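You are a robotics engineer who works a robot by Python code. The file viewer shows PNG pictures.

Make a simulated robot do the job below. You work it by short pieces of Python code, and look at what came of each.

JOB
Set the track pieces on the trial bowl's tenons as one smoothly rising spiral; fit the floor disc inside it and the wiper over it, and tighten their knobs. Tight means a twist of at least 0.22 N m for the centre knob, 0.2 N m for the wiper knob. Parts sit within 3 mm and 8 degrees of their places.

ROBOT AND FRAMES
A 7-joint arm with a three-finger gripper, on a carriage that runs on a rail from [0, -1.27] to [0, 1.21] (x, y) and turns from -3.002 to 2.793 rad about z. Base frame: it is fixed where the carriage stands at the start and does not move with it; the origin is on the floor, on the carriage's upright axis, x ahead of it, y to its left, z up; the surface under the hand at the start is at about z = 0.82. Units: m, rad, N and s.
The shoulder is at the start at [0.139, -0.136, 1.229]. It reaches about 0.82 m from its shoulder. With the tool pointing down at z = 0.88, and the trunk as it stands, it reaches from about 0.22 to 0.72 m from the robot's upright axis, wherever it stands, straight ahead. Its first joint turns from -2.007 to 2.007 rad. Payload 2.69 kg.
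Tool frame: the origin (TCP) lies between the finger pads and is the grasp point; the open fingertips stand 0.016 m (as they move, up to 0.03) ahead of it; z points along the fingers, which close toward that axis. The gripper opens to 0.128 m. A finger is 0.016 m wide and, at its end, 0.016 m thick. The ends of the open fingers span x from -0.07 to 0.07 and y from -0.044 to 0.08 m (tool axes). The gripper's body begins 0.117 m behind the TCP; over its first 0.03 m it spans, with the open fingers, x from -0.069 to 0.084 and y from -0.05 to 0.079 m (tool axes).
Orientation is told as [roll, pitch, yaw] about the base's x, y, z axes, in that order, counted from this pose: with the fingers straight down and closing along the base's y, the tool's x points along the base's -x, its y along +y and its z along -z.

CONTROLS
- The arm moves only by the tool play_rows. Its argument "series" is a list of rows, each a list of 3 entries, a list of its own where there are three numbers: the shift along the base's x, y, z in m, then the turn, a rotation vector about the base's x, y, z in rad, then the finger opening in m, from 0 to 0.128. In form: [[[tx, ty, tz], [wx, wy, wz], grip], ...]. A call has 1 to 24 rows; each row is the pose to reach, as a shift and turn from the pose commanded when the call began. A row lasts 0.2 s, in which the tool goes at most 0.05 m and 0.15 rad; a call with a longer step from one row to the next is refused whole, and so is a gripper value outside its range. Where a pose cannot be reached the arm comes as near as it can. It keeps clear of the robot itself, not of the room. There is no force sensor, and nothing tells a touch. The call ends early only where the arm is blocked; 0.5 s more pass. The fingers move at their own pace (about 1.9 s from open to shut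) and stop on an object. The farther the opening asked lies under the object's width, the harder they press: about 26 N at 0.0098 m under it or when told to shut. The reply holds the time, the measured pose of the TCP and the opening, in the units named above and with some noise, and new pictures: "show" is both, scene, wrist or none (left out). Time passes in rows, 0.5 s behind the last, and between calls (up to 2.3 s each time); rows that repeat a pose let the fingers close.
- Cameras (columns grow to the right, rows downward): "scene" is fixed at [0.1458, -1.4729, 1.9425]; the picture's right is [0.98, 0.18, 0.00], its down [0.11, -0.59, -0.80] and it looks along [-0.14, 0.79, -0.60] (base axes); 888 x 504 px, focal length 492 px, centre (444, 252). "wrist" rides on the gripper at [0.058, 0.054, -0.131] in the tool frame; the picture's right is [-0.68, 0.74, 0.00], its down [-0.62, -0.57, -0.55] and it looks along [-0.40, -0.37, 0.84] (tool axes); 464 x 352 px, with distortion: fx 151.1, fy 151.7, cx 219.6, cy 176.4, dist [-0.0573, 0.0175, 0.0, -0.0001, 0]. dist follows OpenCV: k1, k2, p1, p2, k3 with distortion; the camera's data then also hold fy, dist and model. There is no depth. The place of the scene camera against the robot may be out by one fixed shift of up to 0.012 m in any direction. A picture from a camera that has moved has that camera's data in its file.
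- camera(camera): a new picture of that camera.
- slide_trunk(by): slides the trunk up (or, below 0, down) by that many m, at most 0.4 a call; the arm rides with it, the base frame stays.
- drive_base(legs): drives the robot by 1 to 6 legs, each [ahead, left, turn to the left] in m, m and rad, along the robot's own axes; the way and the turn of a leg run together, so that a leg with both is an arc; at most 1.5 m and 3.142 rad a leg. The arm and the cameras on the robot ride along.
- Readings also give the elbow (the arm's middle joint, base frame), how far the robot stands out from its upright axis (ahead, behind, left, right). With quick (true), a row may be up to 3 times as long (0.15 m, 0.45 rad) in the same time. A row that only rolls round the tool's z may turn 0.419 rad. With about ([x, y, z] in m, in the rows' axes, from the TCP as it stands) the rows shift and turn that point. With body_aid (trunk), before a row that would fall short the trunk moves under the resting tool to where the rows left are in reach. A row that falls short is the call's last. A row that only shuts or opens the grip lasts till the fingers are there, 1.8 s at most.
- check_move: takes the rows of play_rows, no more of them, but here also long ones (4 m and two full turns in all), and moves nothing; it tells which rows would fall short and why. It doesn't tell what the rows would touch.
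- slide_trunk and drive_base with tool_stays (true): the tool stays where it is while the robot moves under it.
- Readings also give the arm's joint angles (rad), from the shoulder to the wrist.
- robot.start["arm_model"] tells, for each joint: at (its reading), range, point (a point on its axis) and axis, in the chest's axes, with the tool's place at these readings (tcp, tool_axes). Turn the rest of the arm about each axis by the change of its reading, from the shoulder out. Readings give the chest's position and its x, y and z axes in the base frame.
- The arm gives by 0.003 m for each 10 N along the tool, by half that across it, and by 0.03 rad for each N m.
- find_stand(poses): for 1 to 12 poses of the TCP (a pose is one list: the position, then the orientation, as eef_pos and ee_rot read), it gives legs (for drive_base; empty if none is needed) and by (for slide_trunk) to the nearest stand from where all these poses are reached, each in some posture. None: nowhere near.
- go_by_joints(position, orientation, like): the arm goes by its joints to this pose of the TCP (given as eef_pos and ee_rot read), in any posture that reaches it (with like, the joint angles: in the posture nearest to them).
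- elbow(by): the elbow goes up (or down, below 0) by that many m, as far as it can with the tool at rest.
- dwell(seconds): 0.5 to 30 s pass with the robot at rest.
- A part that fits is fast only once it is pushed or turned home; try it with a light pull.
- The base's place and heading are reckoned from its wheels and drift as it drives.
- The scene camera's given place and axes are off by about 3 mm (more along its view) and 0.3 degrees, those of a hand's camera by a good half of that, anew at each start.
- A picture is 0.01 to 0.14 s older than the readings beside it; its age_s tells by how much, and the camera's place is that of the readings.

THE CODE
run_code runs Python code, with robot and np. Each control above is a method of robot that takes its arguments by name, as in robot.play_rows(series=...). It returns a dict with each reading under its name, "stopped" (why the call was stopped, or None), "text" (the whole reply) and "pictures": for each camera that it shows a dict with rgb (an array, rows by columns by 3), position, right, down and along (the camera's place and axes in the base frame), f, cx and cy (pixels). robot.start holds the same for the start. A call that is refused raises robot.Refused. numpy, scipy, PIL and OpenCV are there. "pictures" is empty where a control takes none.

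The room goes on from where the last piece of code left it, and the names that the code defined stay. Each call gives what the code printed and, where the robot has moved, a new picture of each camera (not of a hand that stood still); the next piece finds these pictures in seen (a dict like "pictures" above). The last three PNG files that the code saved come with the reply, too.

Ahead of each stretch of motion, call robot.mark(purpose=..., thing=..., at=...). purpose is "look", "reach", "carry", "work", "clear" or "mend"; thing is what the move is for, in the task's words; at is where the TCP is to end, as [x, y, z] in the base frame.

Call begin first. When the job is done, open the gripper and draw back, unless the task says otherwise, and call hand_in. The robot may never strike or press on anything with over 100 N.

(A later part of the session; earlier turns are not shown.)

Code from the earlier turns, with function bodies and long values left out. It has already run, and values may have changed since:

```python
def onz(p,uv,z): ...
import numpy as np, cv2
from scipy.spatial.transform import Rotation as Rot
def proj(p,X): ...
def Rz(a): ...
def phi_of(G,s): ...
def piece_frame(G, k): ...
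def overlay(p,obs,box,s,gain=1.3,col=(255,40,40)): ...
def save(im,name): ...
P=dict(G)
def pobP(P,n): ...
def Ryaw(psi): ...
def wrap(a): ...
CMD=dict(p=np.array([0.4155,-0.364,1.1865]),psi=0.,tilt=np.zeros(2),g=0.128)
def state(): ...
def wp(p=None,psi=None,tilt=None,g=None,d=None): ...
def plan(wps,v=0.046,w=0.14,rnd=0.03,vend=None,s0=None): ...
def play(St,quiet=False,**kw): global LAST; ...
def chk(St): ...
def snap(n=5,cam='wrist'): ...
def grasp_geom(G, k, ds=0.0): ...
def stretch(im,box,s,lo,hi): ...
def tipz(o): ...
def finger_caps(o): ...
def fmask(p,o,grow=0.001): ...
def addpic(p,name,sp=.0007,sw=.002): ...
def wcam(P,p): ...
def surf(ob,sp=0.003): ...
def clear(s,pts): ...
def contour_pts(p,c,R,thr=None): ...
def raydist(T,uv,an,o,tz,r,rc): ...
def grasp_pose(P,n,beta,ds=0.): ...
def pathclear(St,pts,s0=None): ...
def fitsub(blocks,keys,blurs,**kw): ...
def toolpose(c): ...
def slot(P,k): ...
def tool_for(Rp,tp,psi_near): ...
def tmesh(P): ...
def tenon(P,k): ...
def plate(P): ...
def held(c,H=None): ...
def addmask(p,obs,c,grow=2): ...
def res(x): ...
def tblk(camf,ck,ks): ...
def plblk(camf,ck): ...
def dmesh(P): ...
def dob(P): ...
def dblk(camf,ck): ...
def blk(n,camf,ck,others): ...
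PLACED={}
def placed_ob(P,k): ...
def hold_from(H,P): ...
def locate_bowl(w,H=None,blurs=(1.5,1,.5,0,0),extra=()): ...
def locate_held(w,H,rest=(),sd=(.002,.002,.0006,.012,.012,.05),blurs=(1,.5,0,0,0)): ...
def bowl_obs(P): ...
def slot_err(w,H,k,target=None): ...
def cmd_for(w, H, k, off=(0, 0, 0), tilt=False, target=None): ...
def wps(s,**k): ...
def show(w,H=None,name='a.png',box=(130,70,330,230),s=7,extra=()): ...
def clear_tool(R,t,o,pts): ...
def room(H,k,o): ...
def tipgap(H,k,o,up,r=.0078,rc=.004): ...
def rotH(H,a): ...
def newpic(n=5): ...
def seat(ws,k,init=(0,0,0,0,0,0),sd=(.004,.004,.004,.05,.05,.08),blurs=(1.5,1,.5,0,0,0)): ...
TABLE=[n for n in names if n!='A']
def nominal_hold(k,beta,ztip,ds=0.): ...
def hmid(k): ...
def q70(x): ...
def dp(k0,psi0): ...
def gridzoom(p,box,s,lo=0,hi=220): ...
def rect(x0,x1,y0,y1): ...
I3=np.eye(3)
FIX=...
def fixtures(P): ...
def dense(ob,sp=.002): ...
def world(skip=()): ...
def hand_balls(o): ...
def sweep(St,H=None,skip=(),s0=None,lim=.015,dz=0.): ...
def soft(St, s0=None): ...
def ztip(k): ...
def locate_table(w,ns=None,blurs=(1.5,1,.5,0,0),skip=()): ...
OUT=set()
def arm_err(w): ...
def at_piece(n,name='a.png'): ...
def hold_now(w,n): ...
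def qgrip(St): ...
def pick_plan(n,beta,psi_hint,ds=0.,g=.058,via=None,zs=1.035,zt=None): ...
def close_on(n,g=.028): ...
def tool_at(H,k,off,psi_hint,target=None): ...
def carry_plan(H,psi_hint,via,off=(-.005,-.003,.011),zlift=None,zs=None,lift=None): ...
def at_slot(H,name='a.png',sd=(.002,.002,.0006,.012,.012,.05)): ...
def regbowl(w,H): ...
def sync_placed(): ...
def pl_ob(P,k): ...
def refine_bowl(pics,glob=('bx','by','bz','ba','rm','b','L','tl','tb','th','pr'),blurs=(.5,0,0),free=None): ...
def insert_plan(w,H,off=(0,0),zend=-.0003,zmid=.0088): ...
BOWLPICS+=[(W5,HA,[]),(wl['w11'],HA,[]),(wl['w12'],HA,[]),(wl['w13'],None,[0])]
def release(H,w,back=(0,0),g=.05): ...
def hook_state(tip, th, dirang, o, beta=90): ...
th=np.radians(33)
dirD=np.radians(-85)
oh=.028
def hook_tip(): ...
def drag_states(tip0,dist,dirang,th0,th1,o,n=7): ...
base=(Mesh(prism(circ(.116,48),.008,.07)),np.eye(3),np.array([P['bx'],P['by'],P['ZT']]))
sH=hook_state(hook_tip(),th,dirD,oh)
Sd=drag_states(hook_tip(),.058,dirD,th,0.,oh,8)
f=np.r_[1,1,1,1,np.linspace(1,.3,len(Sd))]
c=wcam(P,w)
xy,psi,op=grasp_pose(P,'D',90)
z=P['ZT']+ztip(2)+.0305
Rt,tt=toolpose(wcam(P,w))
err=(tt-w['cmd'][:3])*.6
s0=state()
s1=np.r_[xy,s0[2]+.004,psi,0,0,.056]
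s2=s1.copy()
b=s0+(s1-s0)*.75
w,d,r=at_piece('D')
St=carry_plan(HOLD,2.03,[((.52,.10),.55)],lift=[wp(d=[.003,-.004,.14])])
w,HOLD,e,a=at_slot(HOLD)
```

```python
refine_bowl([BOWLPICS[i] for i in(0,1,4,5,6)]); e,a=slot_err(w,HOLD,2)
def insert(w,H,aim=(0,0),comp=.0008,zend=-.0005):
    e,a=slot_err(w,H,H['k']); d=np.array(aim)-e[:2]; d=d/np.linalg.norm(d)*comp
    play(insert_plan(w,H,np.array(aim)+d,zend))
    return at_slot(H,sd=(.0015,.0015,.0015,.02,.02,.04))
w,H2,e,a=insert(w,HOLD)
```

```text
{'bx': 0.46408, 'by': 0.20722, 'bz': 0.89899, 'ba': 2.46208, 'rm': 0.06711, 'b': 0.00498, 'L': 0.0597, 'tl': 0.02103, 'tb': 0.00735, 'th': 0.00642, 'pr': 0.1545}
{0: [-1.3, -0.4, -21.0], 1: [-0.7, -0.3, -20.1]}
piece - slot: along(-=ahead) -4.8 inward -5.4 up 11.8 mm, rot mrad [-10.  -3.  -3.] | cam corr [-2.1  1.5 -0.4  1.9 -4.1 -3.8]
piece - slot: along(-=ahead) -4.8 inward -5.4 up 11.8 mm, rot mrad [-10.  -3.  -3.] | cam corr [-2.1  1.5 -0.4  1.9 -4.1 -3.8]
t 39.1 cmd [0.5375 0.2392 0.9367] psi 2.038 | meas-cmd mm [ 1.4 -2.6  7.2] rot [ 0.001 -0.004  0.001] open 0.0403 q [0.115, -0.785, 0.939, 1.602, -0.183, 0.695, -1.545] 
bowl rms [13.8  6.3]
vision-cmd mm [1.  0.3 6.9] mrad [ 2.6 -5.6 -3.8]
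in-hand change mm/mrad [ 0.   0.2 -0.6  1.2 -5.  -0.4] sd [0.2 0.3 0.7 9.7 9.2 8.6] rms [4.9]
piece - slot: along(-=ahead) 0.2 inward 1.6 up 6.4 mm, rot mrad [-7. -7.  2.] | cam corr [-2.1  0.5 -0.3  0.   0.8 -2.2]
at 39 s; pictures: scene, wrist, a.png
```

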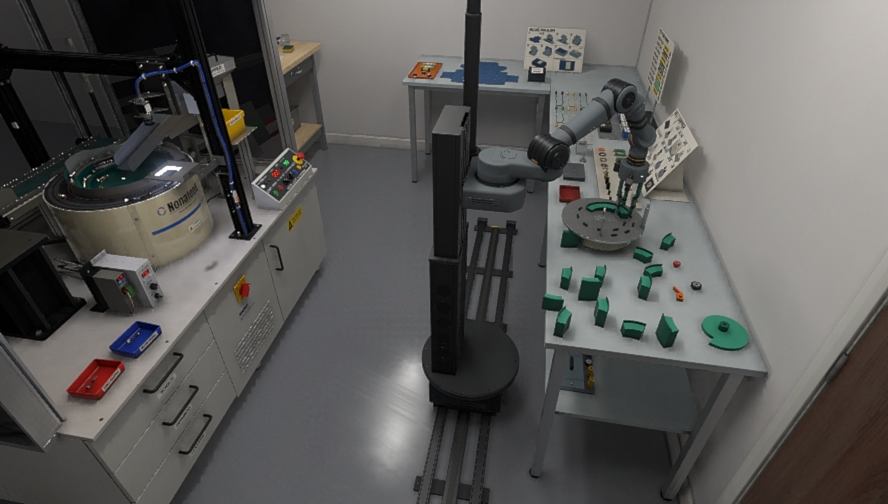

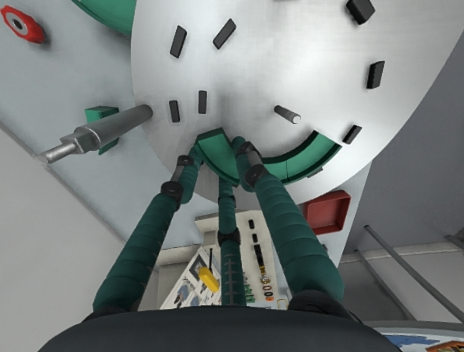

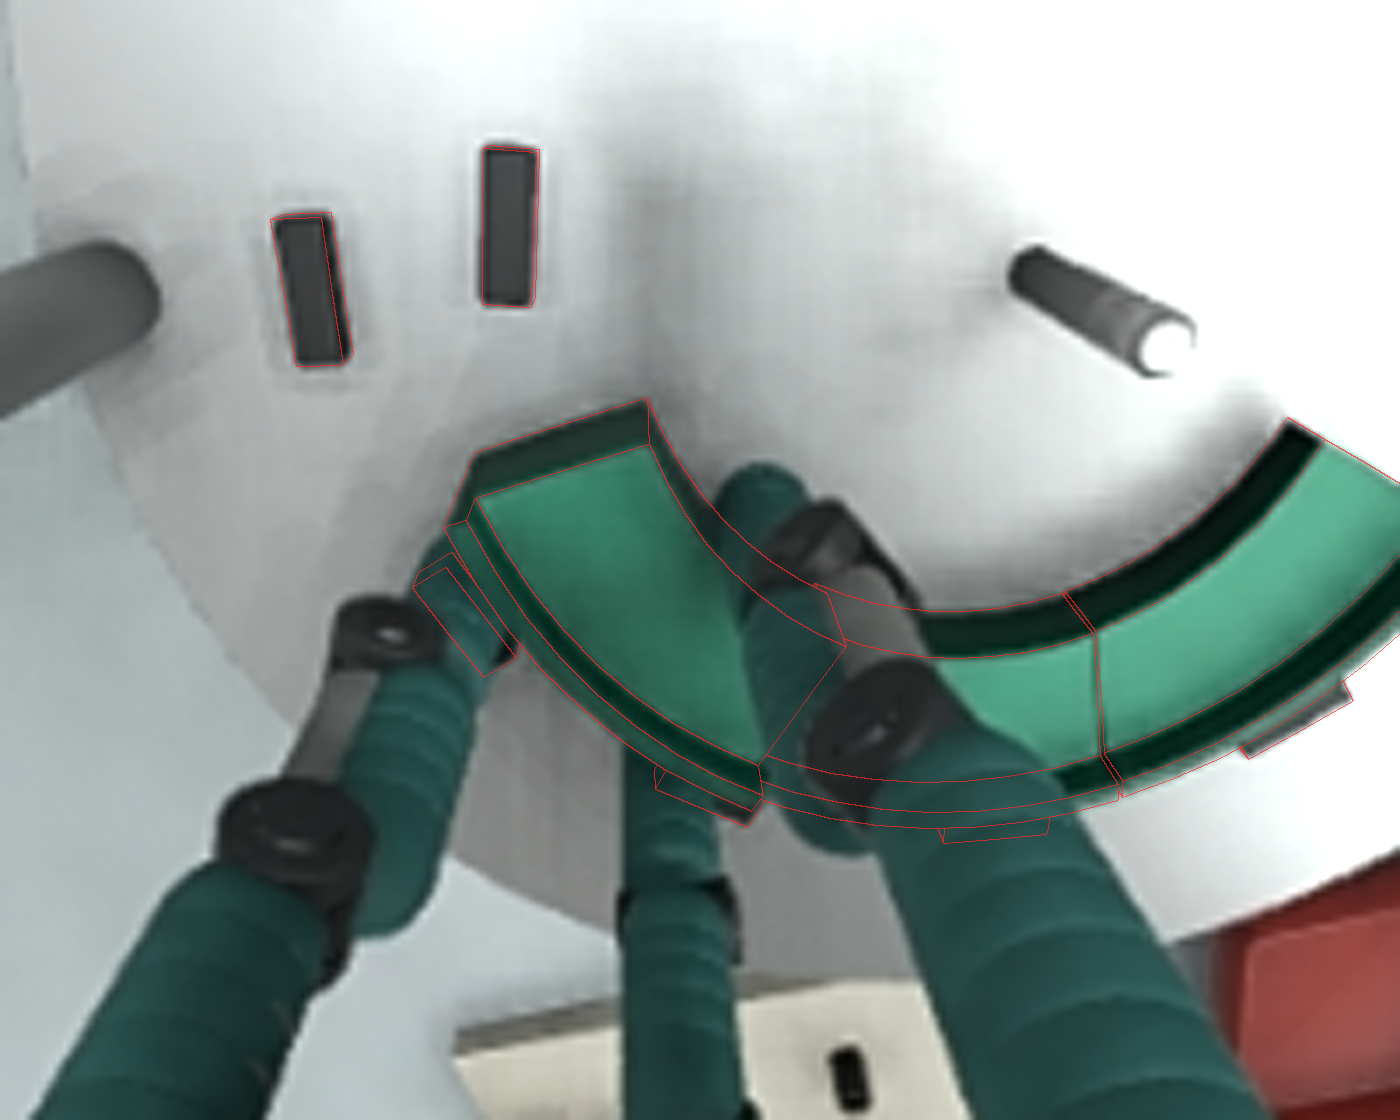

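```python
Rs,_=slot(P,2); s0=state(); s1=s0.copy(); s1[2]+=.0072; s2=s1.copy(); s2[:3]+=Rs@[-.0003,-.0018,0]; s3=s2.copy(); s3[2]=s0[2]+.004; s4=s2.copy(); s4[2]=s0[2]+.0003
robot.mark(purpose='mend',thing='third track piece',at=[*map(float,s4[:3])]); play([s1,s2,s3,s4])
w,H2,e,a=at_slot(HOLD,sd=(.0015,.0015,.0015,.02,.02,.04))
```

```text
t 40.3 cmd [0.5393 0.2396 0.937 ] psi 2.038 | meas-cmd mm [ 3.1 -0.4  0.4] rot [ 0.     0.001 -0.   ] open 0.0403 q [0.113, -0.778, 0.956, 1.593, -0.178, 0.686, -1.55] 
bowl rms [14.   5.9]
vision-cmd mm [ 1.6  0.6 -0.1] mrad [ 3.1 -3.4 -4. ]
in-hand change mm/mrad [ -0.1   0.4  -1.   -0.  -11.8  -5.9] sd [ 0.2  0.3  0.7 10.6  9.3  8.3] rms [4.6]
piece - slot: along(-=ahead) 0.1 inward -0.5 up 0.2 mm, rot mrad [ -3. -15.   7.] | cam corr [-0.9  0.8 -0.3  1.3 -1.7 -4.7]
at 40 s; pictures: scene, wrist, a.png
```

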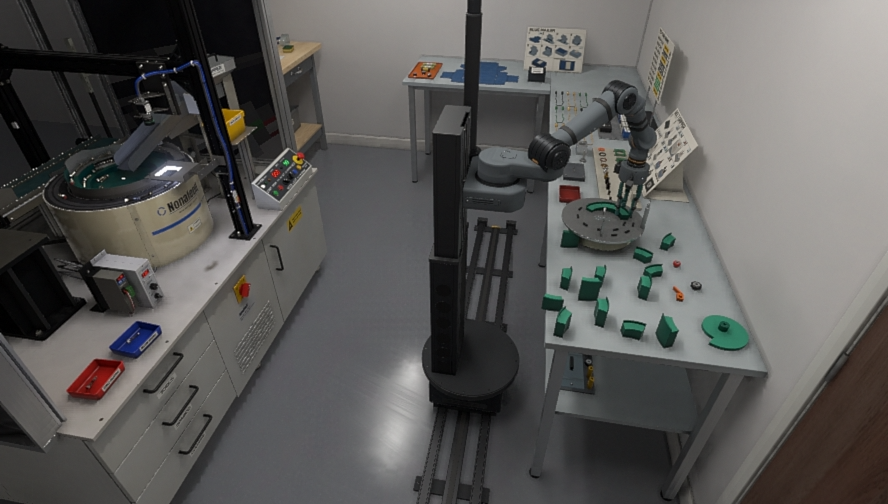

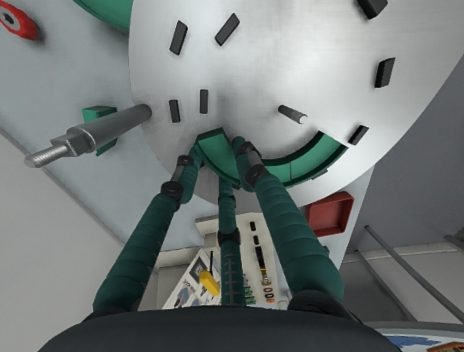

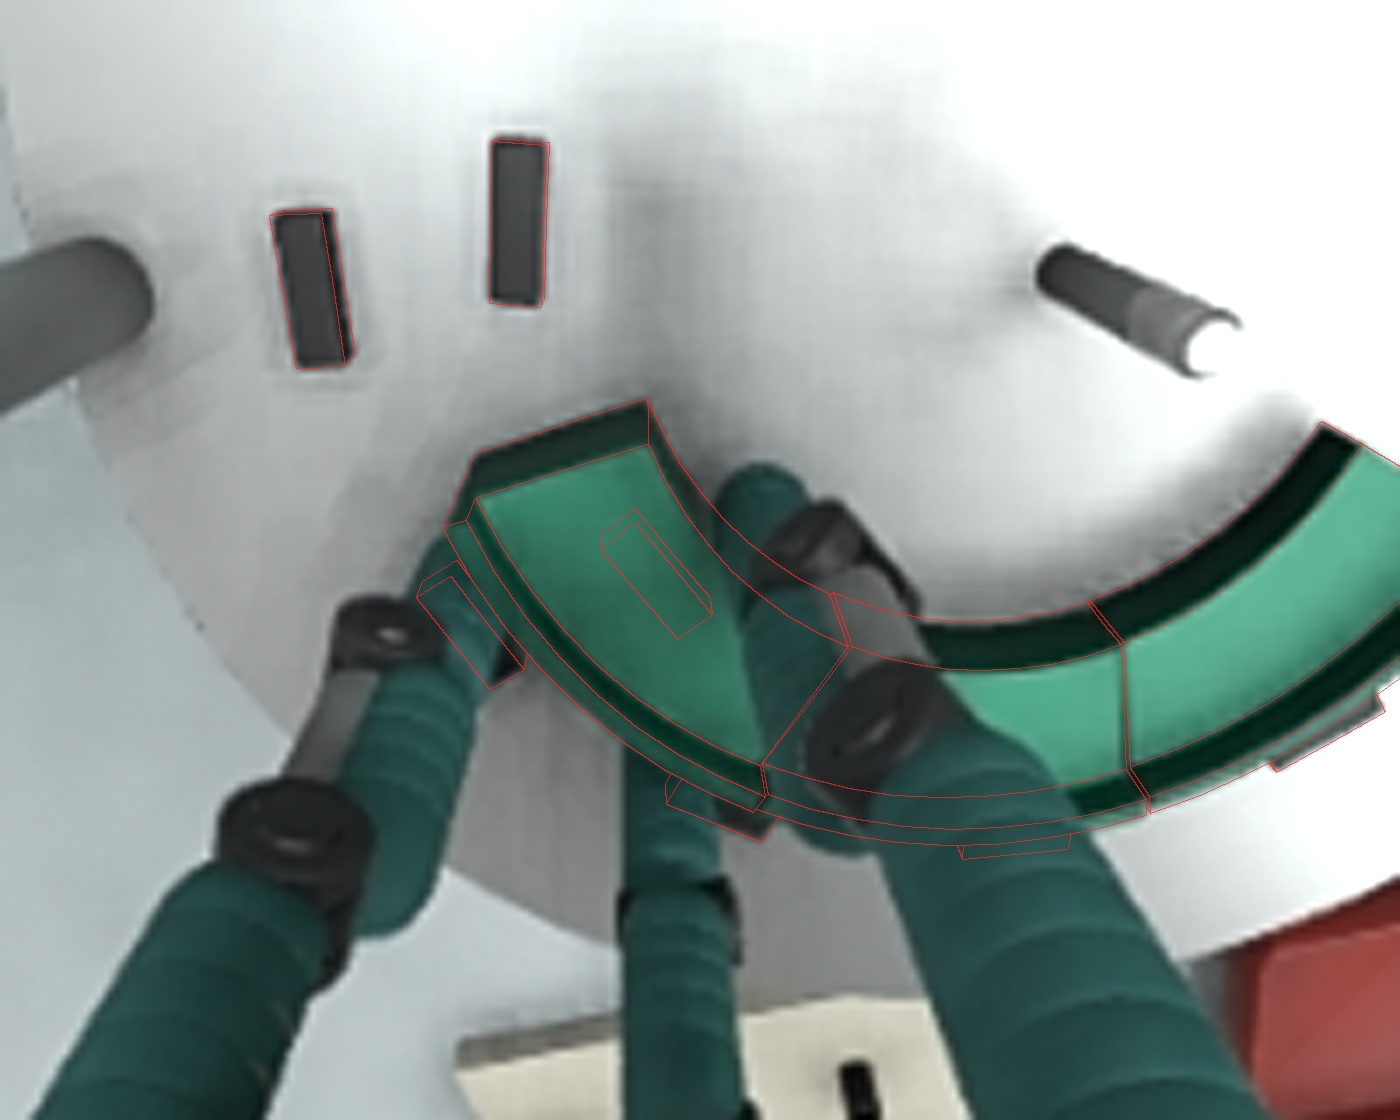

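```python
robot.mark(purpose='clear',thing='third track piece',at=[*map(float,CMD['p'])])
w,e=release(H2,w); CMD['p']=CMD['p']+[.001,.0005,0]
src12=r'''
ORD='first second third fourth fifth sixth seventh eighth ninth tenth eleventh twelfth thirteenth fourteenth fifteenth sixteenth'.split()
def okc(c,free,lim=4.):
    return all(v>=lim for k,v in c.items() if k not in free)
def do_pick(n,beta,psi_hint,via,close=True,**kw):
    k=int(P[n+'k']); St=pick_plan(n,beta,psi_hint,via=via,**kw); c=sweep(St); t=chk(St); print(len(St),c,t)
    free=['p%d'%j for j in list(PLACED)[-1:]]+['t%d'%j for j in range(16)]
    if not okc(c,free) or 'every row' not in t: print('NOT MOVED'); return None
    robot.mark(purpose='reach',thing=ORD[k]+' track piece',at=[*map(float,St[-1,:3])]); play(St)
    w,d,r=at_piece(n,'b.png')
    if np.abs(d[:2]).max()>3 or r>9.5 or not close: print('NOT CLOSED'); return None
    w2,H=close_on(n); print('hold',H['t'],H['op']); return H
def carry_plan(H,psi_hint,via,off=(-.003,-.001,.013),slant=(-.22,-.1),zlift=None,zs=None,lift=None,top=None):
    k=H['k']; t,psi=tool_at(H,k,off,psi_hint); s=state(); below=H['t'][2]; zs=zs or 1.003+below; zl=zlift or .925+below
    hz=top or max(zs-.012-t[2],.06); t2,_=tool_at(H,k,np.array(off)+[slant[0]*hz,slant[1]*hz,hz],psi_hint)
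    W=(lift or [wp([s[0],s[1],zl])])+[wp([v[0],v[1],zs],s[3]+(psi-s[3])*f,(0,0)) for v,f in via]+[wp(t2,psi),wp(t)]
    return soft(plan(W,rnd=.03))
def do_carry(H,psi_hint,via,**kw):
    k=H['k']; St=carry_plan(H,psi_hint,via,**kw); c=sweep(St,H); t=chk(St); print(len(St),c,t)
    if not okc(c,[],2.8) or 'every row' not in t: print('NOT MOVED'); return None,H
    robot.mark(purpose='carry',thing=ORD[k]+' track piece',at=[*map(float,tool_at(H,k,(0,0,0),psi_hint)[0])]); play(St)
    w,H2,e,a=at_slot(H); regbowl(w,H2); return w,H2
def insert_plan(w,H,off=(0,0),zend=-.0003,zmid=.0088):
    k=H['k']; s1=cmd_for(w,H,k,(*off,zmid)); s2=cmd_for(w,H,k,(*off,zend)); s1[6]=s2[6]=CMD['g']; s0=state()
    return np.array([s1,s1+(s2-s1)*.15,s1+(s2-s1)*.6,s2])
def do_insert(w,H,aim=(0,0),rel=True,g=.05):
    play(insert_plan(w,H,aim,-.0005)); w,H2,e,a=at_slot(H,sd=(.001,.001,.001,.015,.015,.03))
    if e[2]>.0025 or not rel: print('NOT RELEASED'); return w,H2,False
    robot.mark(purpose='clear',thing=ORD[H['k']]+' track piece',at=[*map(float,CMD['p'])]); w,e=release(H2,w,g=g); return w,H2,True
'''
exec(src12)
HOLD=do_pick('C',-30,1.46,[([.535,.11,1.035],.5)])
```

```text
t 40.9 cmd [0.5393 0.2396 0.937 ] psi 2.038 | meas-cmd mm [ 3.1 -0.2  0.5] rot [ 0.    -0.002  0.002] open 0.0498 q [0.113, -0.78, 0.956, 1.593, -0.178, 0.686, -1.55] 
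seat 2: mm/mrad [ 0.  -0.8 -0.3 -5.2 -6.3 -0.1] sd [0.2 0.3 0.7 8.3 8.2 8.2] rms [5.1]
seat 2: mm/mrad [-0.1 -0.6 -0.  -0.  -0.   0.8] sd [0.1 0.1 0.  0.1 0.1 6.1] rms [5.5]
13 {'p2': 3.0, 't12': 2.7, 't11': 2.3, 'C': 6.2, 'table': 9.4} every row is in reach
t 43.9 cmd [ 0.6322 -0.0072  0.8596] psi 1.463 | meas-cmd mm [ 1.4 -1.   1.4] rot [-0.002  0.001  0.003] open 0.0582 q [0.358, -0.466, 1.204, 1.405, -0.161, 0.618, -1.515] 
{'F': 7.0, 'G': 6.9, 'K': 4.7}
vision-cmd mm [ 0.2 -0.1  2. ] mrad [ 2.8 -0.4  3. ]
C moved mm/mrad [-0.3 -0.4 -7.1] rms [5.]
t 44.9 cmd [ 0.6322 -0.0072  0.8596] psi 1.463 | meas-cmd mm [ 1.3 -1.   1.5] rot [-0.002  0.001  0.003] open 0.0398 q [0.358, -0.468, 1.204, 1.405, -0.161, 0.618, -1.513] 
C shift on closing [-0.   0.5 25.3] rms [5.6]
hold [ 0.0051 -0.0024  0.041 ] 0.0398
at 45 s; pictures: scene, wrist, a.png, b.png
```

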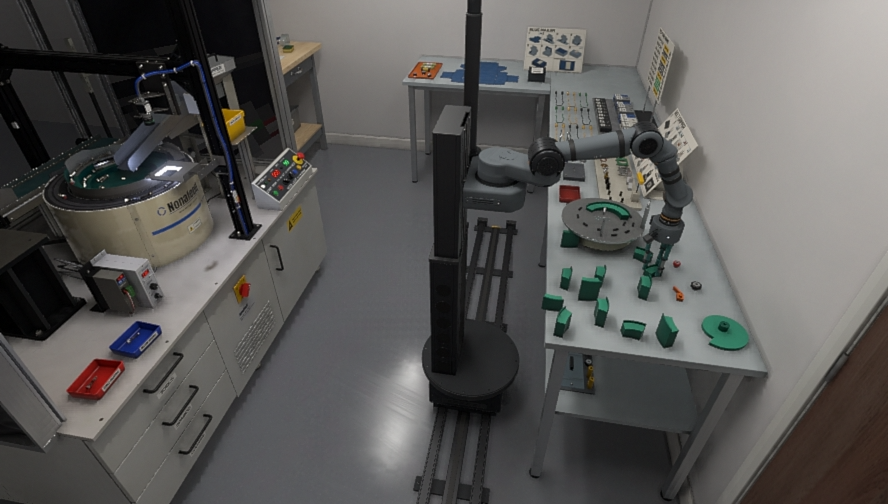

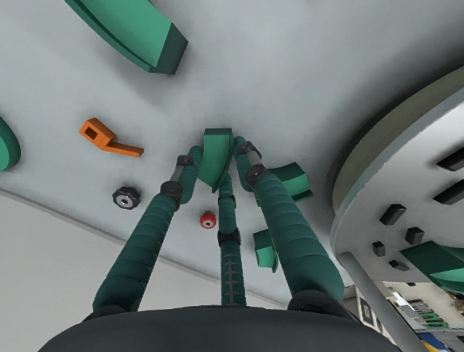

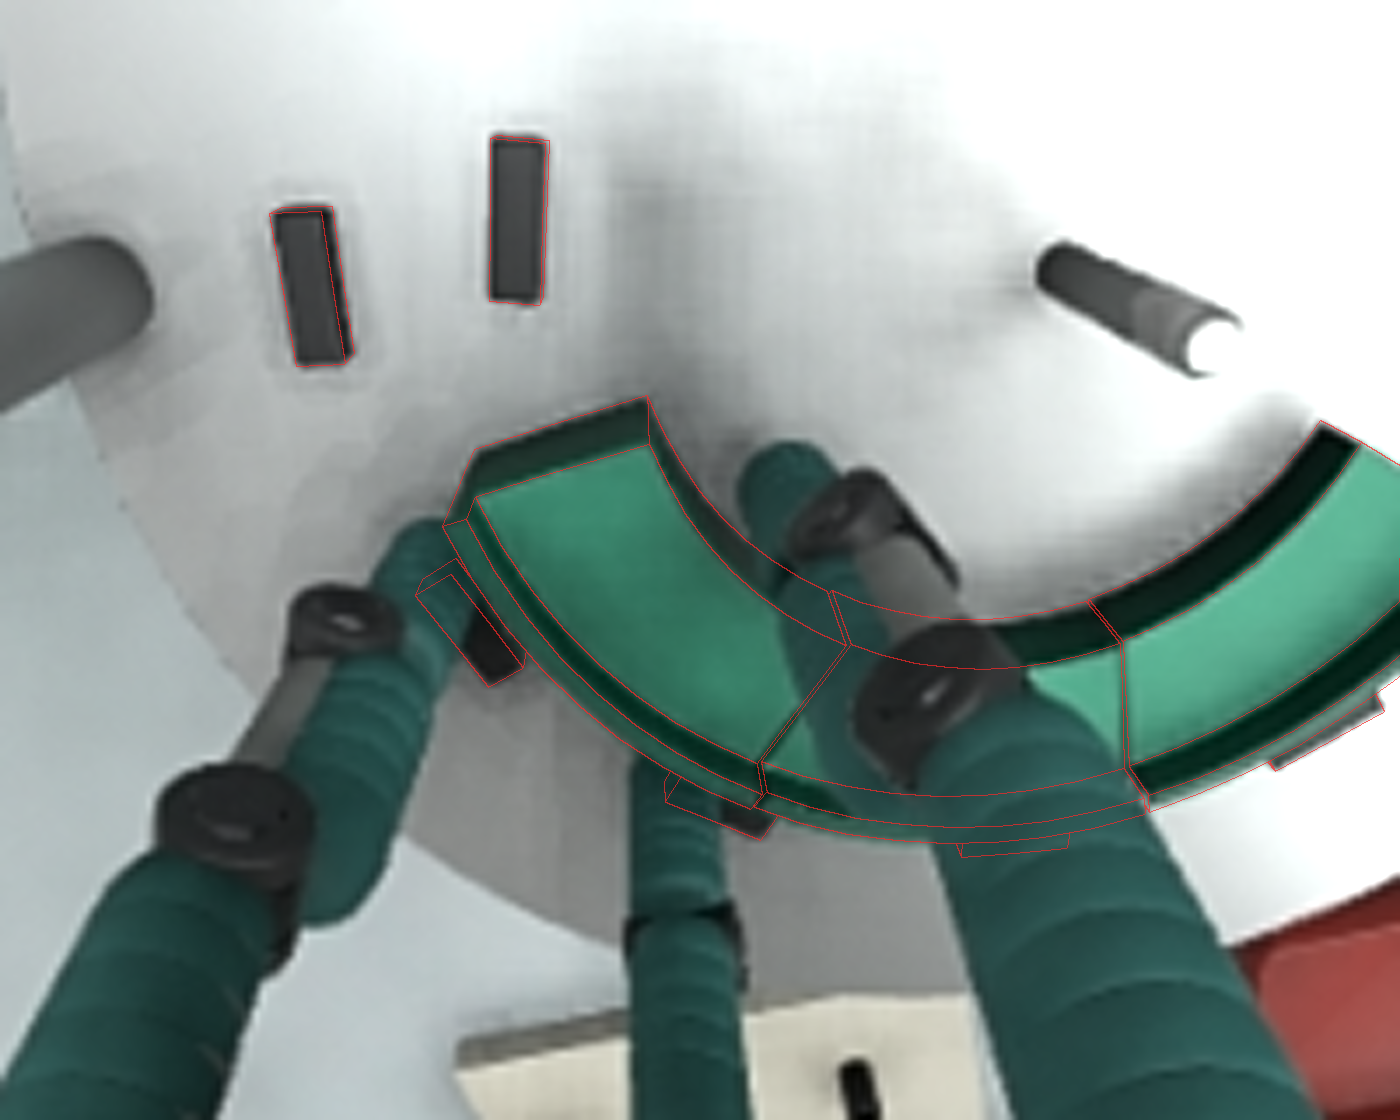

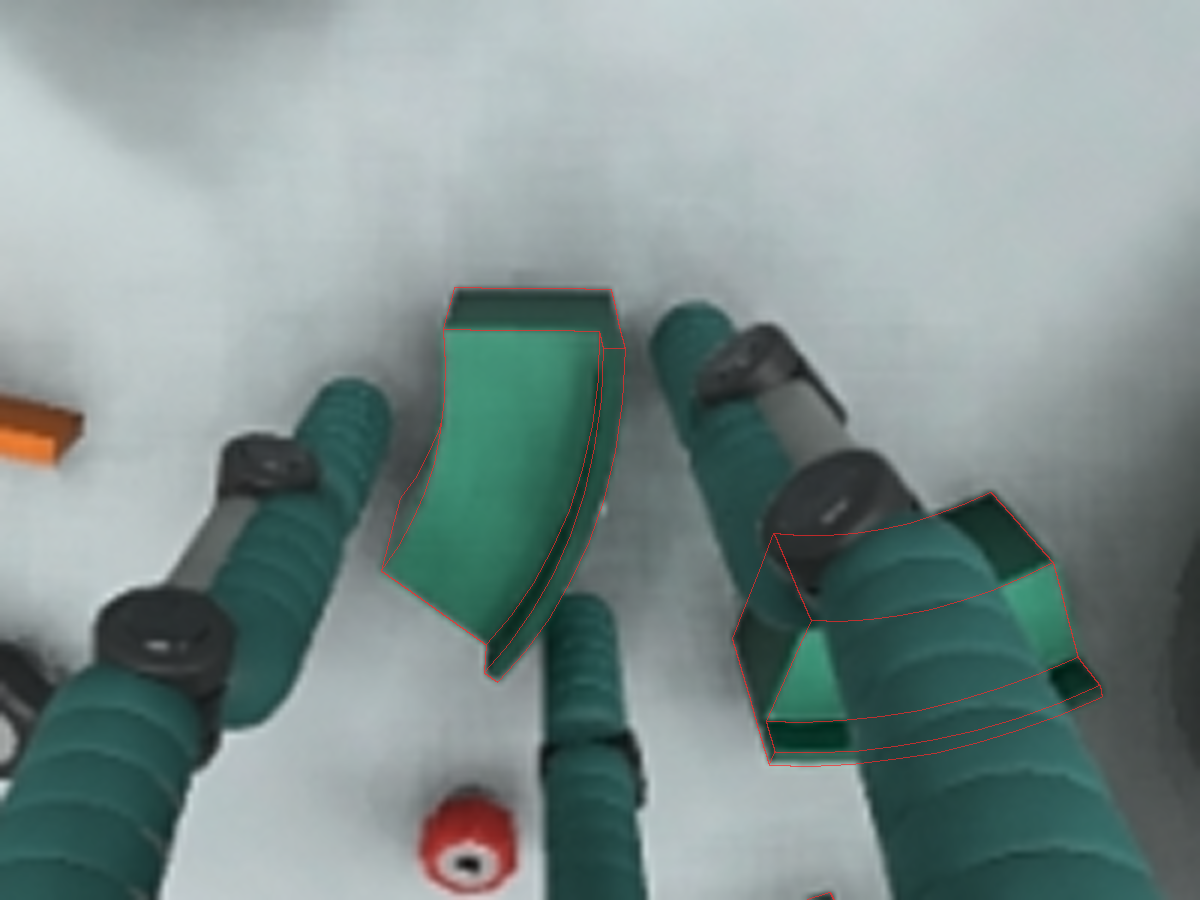

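```python
w,HOLD=do_carry(HOLD,-.82,[((.55,.09),.7)])
if w is not None:
    show(w,HOLD,'c.png',(0,0,464,352),3)
    e,a=slot_err(w,HOLD,3)
    if np.abs(e[:2]).max()<.007 and e[2]>.009: w,HOLD,ok=do_insert(w,HOLD)
```

```text
22 {'table': 9.0, 'held-p2': 4.2, 'p2': 10.7, 'held-t3': 11.9, 'held-t14': 14.1, 'held-plate': 13.0} every row is in reach
t 49.7 cmd [0.5452 0.1735 0.953 ] psi -0.835 | meas-cmd mm [ 1.2 -1.2  1. ] rot [-0.002 -0.006  0.004] open 0.0398 q [0.007, -0.494, 0.82, 1.85, -0.145, 0.541, 1.187] 
bowl rms [12.8  4.5]
vision-cmd mm [-0.1  0.2  0.3] mrad [ 0.1 -5.9 -2. ]
in-hand change mm/mrad [ 0.5  0.6 -0.4 -6.3  1.4  3.3] sd [0.2 0.3 0.3 7.8 7.1 4. ] rms [7.4]
piece - slot: along(-=ahead) -1.9 inward -0.9 up 13.6 mm, rot mrad [-4. -9. -5.] | cam corr [-0.9  0.3  0.1  1.9 -1.7 -5.8]
piece - slot: along(-=ahead) -1.9 inward -0.9 up 13.6 mm, rot mrad [-4. -9. -5.] | cam corr [-0.9  0.3  0.1  1.9 -1.7 -5.8]
t 50.9 cmd [0.545  0.1757 0.9389] psi -0.830 | meas-cmd mm [ 2.7 -2.2  1.2] rot [ 0.001 -0.003  0.002] open 0.0398 q [0.003, -0.494, 0.862, 1.841, -0.136, 0.503, 1.199] 
bowl rms [13.   4.3]
vision-cmd mm [-0.6 -0.3  0.8] mrad [-1.5 -8.  -6.5]
in-hand change mm/mrad [-0.3 -0.4  0.   2.9  4.7 -1.1] sd [ 0.4  0.4  0.5 11.  10.5  5. ] rms [6.4]
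piece - slot: along(-=ahead) -1.2 inward 0.1 up -0.0 mm, rot mrad [-1. -8. -3.] | cam corr [-2.1 -0.6 -1.3  1.5 -3.8 -6.5]
t 51.5 cmd [0.545  0.1757 0.9389] psi -0.830 | meas-cmd mm [ 3.  -2.   1.2] rot [-0.003  0.003 -0.   ] open 0.0499 q [0.002, -0.489, 0.867, 1.827, -0.134, 0.522, 1.185] 
seat 3: mm/mrad [ -1.   -0.1  -1.6  15.7  -6.9 -10. ] sd [0.5 0.2 0.6 7.9 9.7 4.4] rms [8.5]
seat 3: mm/mrad [-0.2 -0.2 -0.   0.  -0.  -9.3] sd [0.2 0.1 0.  0.1 0.1 4.8] rms [9.9]
at 52 s; pictures: scene, wrist, c.png, a.png
```

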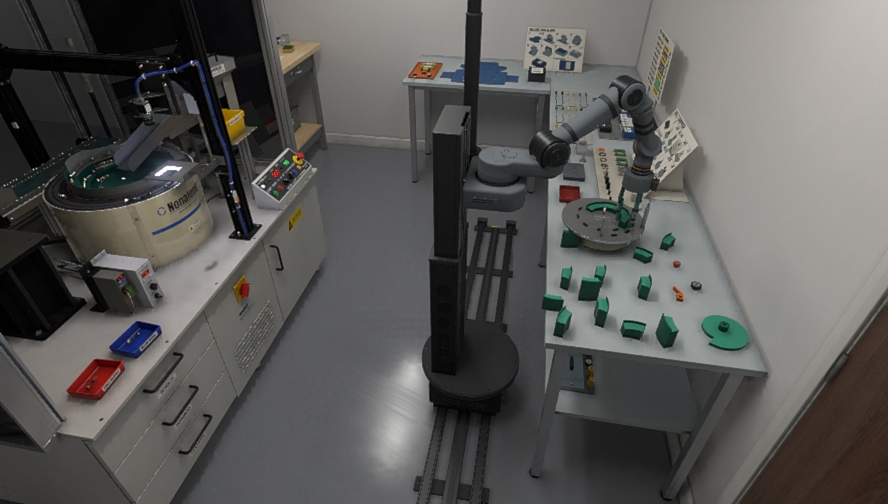

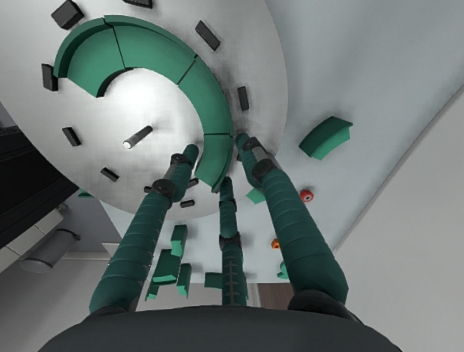

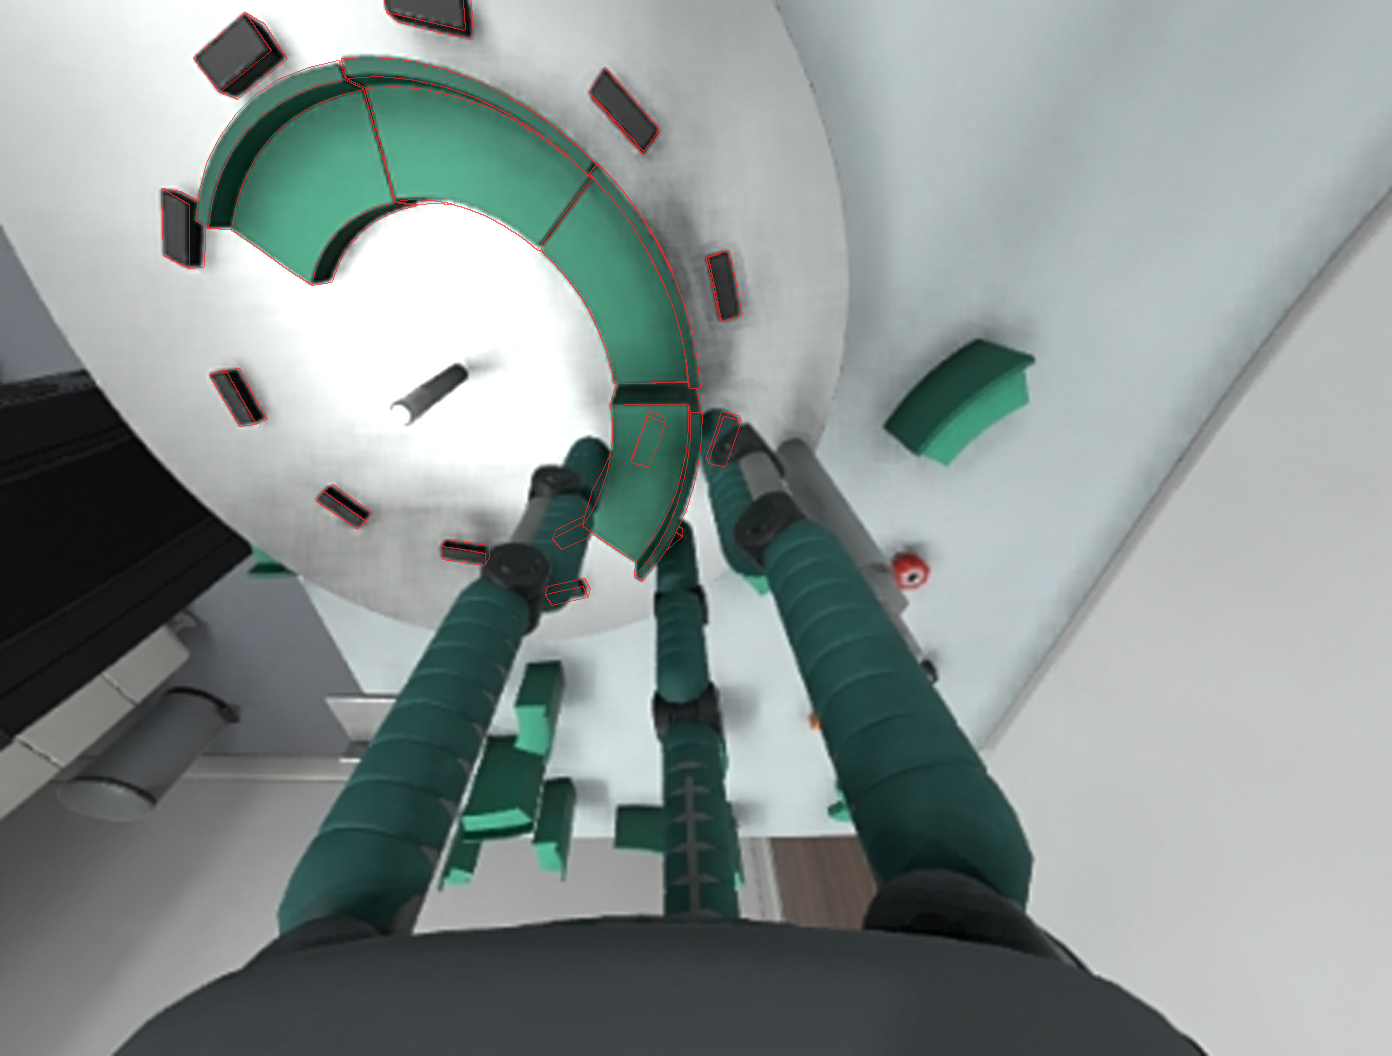

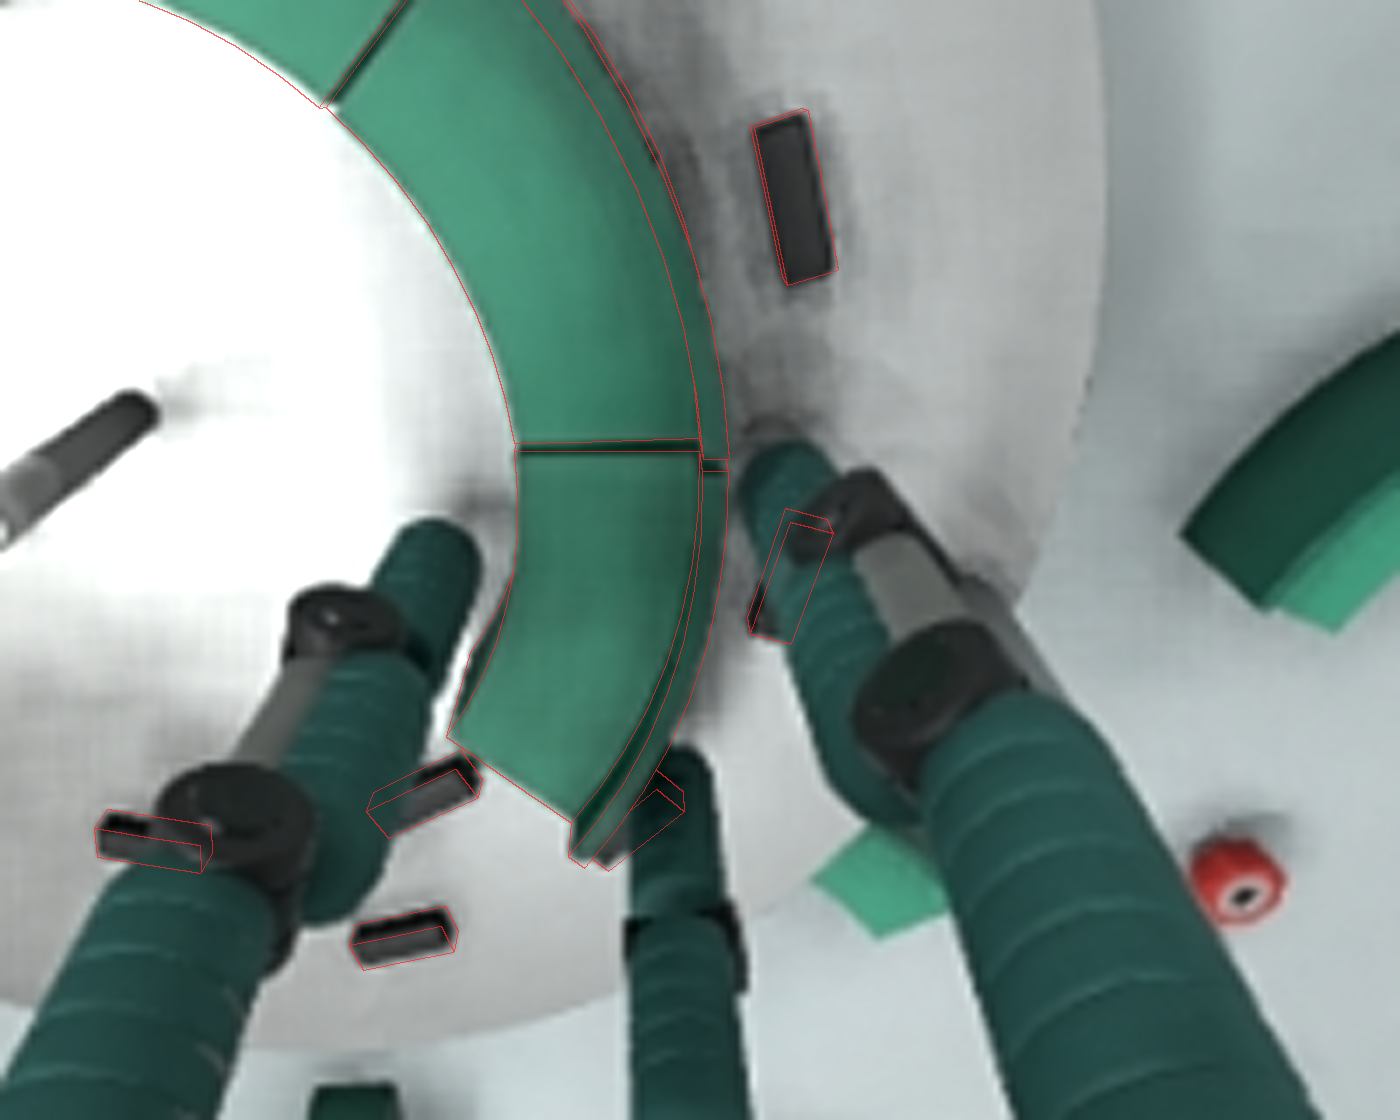

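```python
def end_grasp(k,roff=.006):
    o,a=piece_frame(P,k); R=Rz(a)[:2,:2]; cs=[]
    for s,sg in((k*P['L']+P['gap']/2,-1),((k+1)*P['L']-P['gap']/2,1)):
        ph=phi_of(P,s); r=P['rm']+P['b']*phi_of(P,(k+.5)*P['L'])+roff; e=np.array([np.cos(-ph),np.sin(-ph)]); t=np.array([e[1],-e[0]])*sg
        cs.append((r*e+.008*t-o[:2])@R)
    d=cs[0]-cs[1]; rho=np.linalg.norm(d)/np.sqrt(3); n=np.array([d[1],-d[0]])/np.linalg.norm(d)
    return (cs[0]+cs[1])/2+n*rho/2,np.arctan2(n[1],n[0]),2*(rho-.008)
xy,an,op=end_grasp(5); print(xy,an,op)
zt=.014; Rl=Ryaw(an-np.pi+np.radians(-30)); tl=np.r_[xy,zt+tipz(op)]; Hn=dict(R=Rl.T,t=-Rl.T@tl,k=5,op=op)
for offr in(0,.002,.0035,.005):
    t,psi=tool_at(Hn,5,(0,offr,.013),.85); s=np.r_[t,psi,0,0,op]; s0=s.copy(); s0[2]+=.09; print(offr,sweep([s],Hn,s0=s0,lim=.012))
t,psi=tool_at(Hn,5,(0,0,0),.85); s=np.r_[t,psi,0,0,op+.01]; s0=s.copy(); s0[2]+=.09; print('release',sweep([s],s0=s0,lim=.012))
RG=Rz(P['Ga']); tG=np.array([P['Gx'],P['Gy'],P['ZT']])+RG@tl; psiG=wrap(P['Ga']+an-np.pi+np.radians(-30)); print(tG,psiG)
s=state(); gG=op+.017
St=qgrip(soft(plan([wp([s[0],s[1]+.003,1.02]),wp([.60,.20,1.08],(s[3]+psiG)/2,g=gG),wp([tG[0]-.012,tG[1],1.06],psiG),wp([tG[0],tG[1],.94]),wp(tG)],rnd=.03))); print(len(St),sweep(St),chk(St))
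```

```text
[ 0.0003 -0.0203] -1.5676696733430497 0.07249133506364254
0 {'held-outlet': 0.2, 'outlet': 8.2, 'held-t5': 11.9}
0.002 {'held-outlet': 1.7, 'outlet': 6.2, 'held-t5': 10.4}
0.0035 {'held-outlet': 3.1, 'outlet': 4.8, 'held-t5': 9.3}
0.005 {'held-outlet': 4.6, 'outlet': 3.3, 'held-t5': 8.4}
release {'t6': 10.6, 't4': 11.7}
[0.6963 0.1879 0.8631] -1.2318057330247862
12 {'p3': 2.8, 'G': 8.3} every row is in reach
at 52 s; pictures: scene, wrist
```

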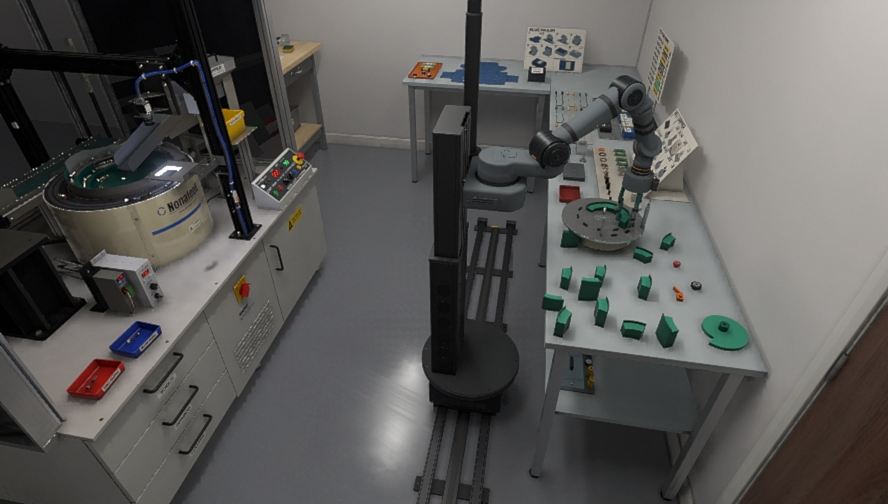

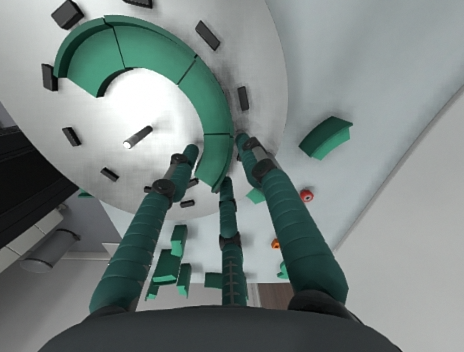

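```python
robot.mark(purpose='reach',thing='sixth track piece',at=[*map(float,tG)]); play(St)
w=newpic(); w['mask']=w['fm'].copy(); addmask(w,[plate(P)]+FIX,wcam(P,w),3)
def locate_both(w,skip=(),blurs=(1.5,1,.5,0,0)):
    c=wcam(P,w); v=dict(w); v['mask']=w['fm'].copy(); addmask(v,FIX,c,2); u=dict(w); u['mask']=w['fm'].copy(); addmask(u,[plate(P)]+FIX+[placed_ob(P,k) for k in PLACED],c,3)
    free=[k for k in range(16) if k not in PLACED]; obs=[tenon(P,k) for k in free]+[placed_ob(P,k) for k in PLACED]
    obs=[o for o in obs if (o[2]-c['position'])@c['along']>.04]
    bl=[(lambda P,full:(wcam(P,v),obs,len(obs)),w['keys'])] if obs else []
    for n in TABLE:
        X=np.array([P[n+'x'],P[n+'y'],P['ZT']+.02]); uv=proj(c,X)
        if n not in skip and (X-c['position'])@c['along']>.05 and 0<uv[0]<464 and 0<uv[1]<300 and np.linalg.norm(X-c['position'])<.45: bl.append(blk(n,lambda P:wcam(P,u),w['keys'],TABLE))
    return fitsub(bl,w['keys'],blurs)[1]
print(locate_both(w,skip='G')); arm_err(w); old=np.array([P['G'+c] for c in 'xya']); w['mask']=w['fm'].copy()
print(fitsub([blk('G',lambda P:wcam(P,w),[],TABLE)],['Gx','Gy','Ga'],(1.5,1,.5,0,0))[1],(np.array([P['G'+c] for c in 'xya'])-old)*1000)
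Hh=hold_now(w,'G'); print(Hh['t'],Hn['t'],Rot.from_matrix(Hh['R']@Hn['R'].T).as_rotvec())
show(w,None,'a.png',(0,0,464,352),3,extra=[pobP(P,n) for n in TABLE])
```

```text
t 54.2 cmd [0.6963 0.1879 0.8631] psi -1.232 | meas-cmd mm [ 1.3 -1.4  0.2] rot [-0.002  0.002 -0.   ] open 0.0898 q [-0.232, -0.068, 1.55, 0.532, -0.347, 1.248, 1.189] 
[7.3 6.7 9.6 0. ]
vision-cmd mm [0.7 0.1 0.2] mrad [-1.   2.8 -3. ]
[4.3] [-0.2133 -0.7839 -5.4226]
[-0.018   0.0095  0.0427] [-0.0175  0.0104  0.0425] [-0.0029 -0.      0.0024]
at 54 s; pictures: scene, wrist, a.png
```

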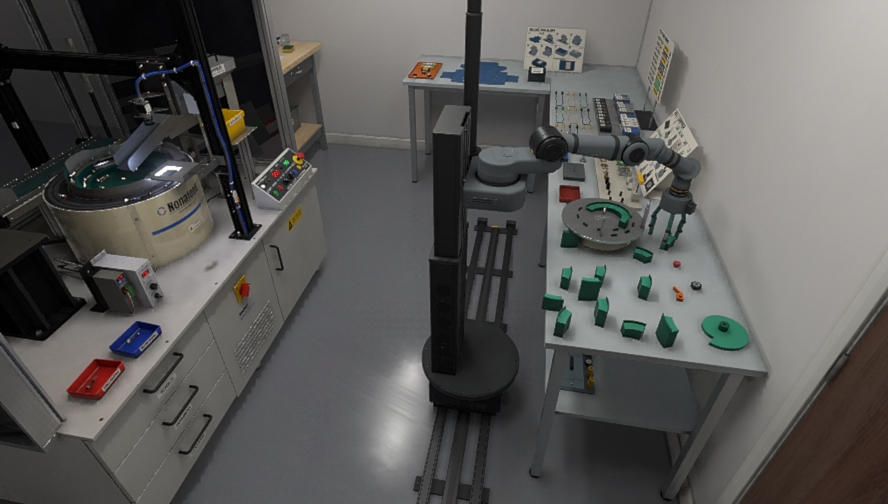

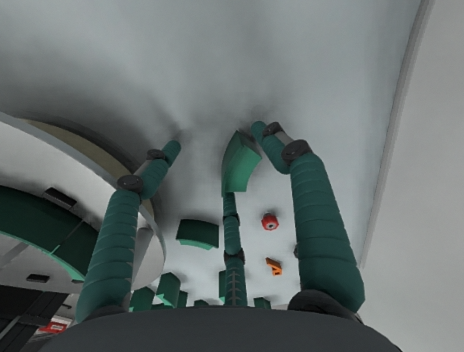

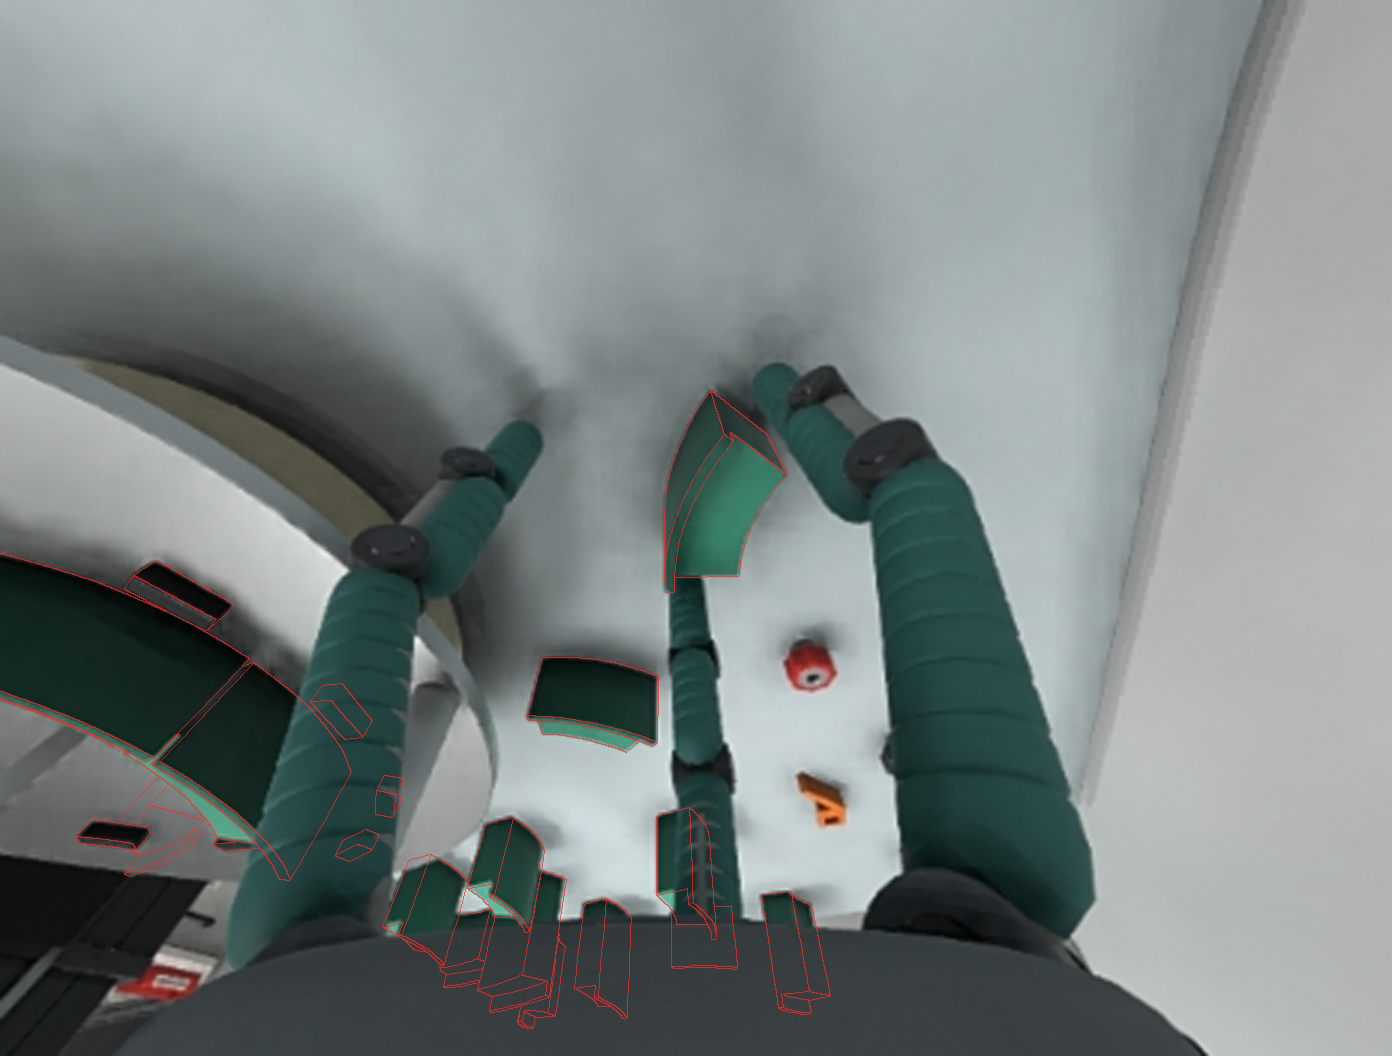

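```python
w2,HOLD=close_on('G',.066); print(HOLD['t'],Hn['t'],Rot.from_matrix(HOLD['R']@Hn['R'].T).as_rotvec())
c=wcam(P,w2); save(overlay(c,[pobP(P,'G')],(150,100,310,220),8),'a.png')
```

```text
t 55.0 cmd [0.6963 0.1879 0.8631] psi -1.232 | meas-cmd mm [ 1.5 -1.3  0.4] rot [-0.002  0.002 -0.   ] open 0.0717 q [-0.232, -0.07, 1.55, 0.532, -0.347, 1.248, 1.19] 
G shift on closing [  0.5   1.2 -17.8] rms [4.1]
[-0.017   0.01    0.0427] [-0.0175  0.0104  0.0425] [-0.0014  0.0014  0.0198]
at 55 s; pictures: scene, wrist, a.png
```

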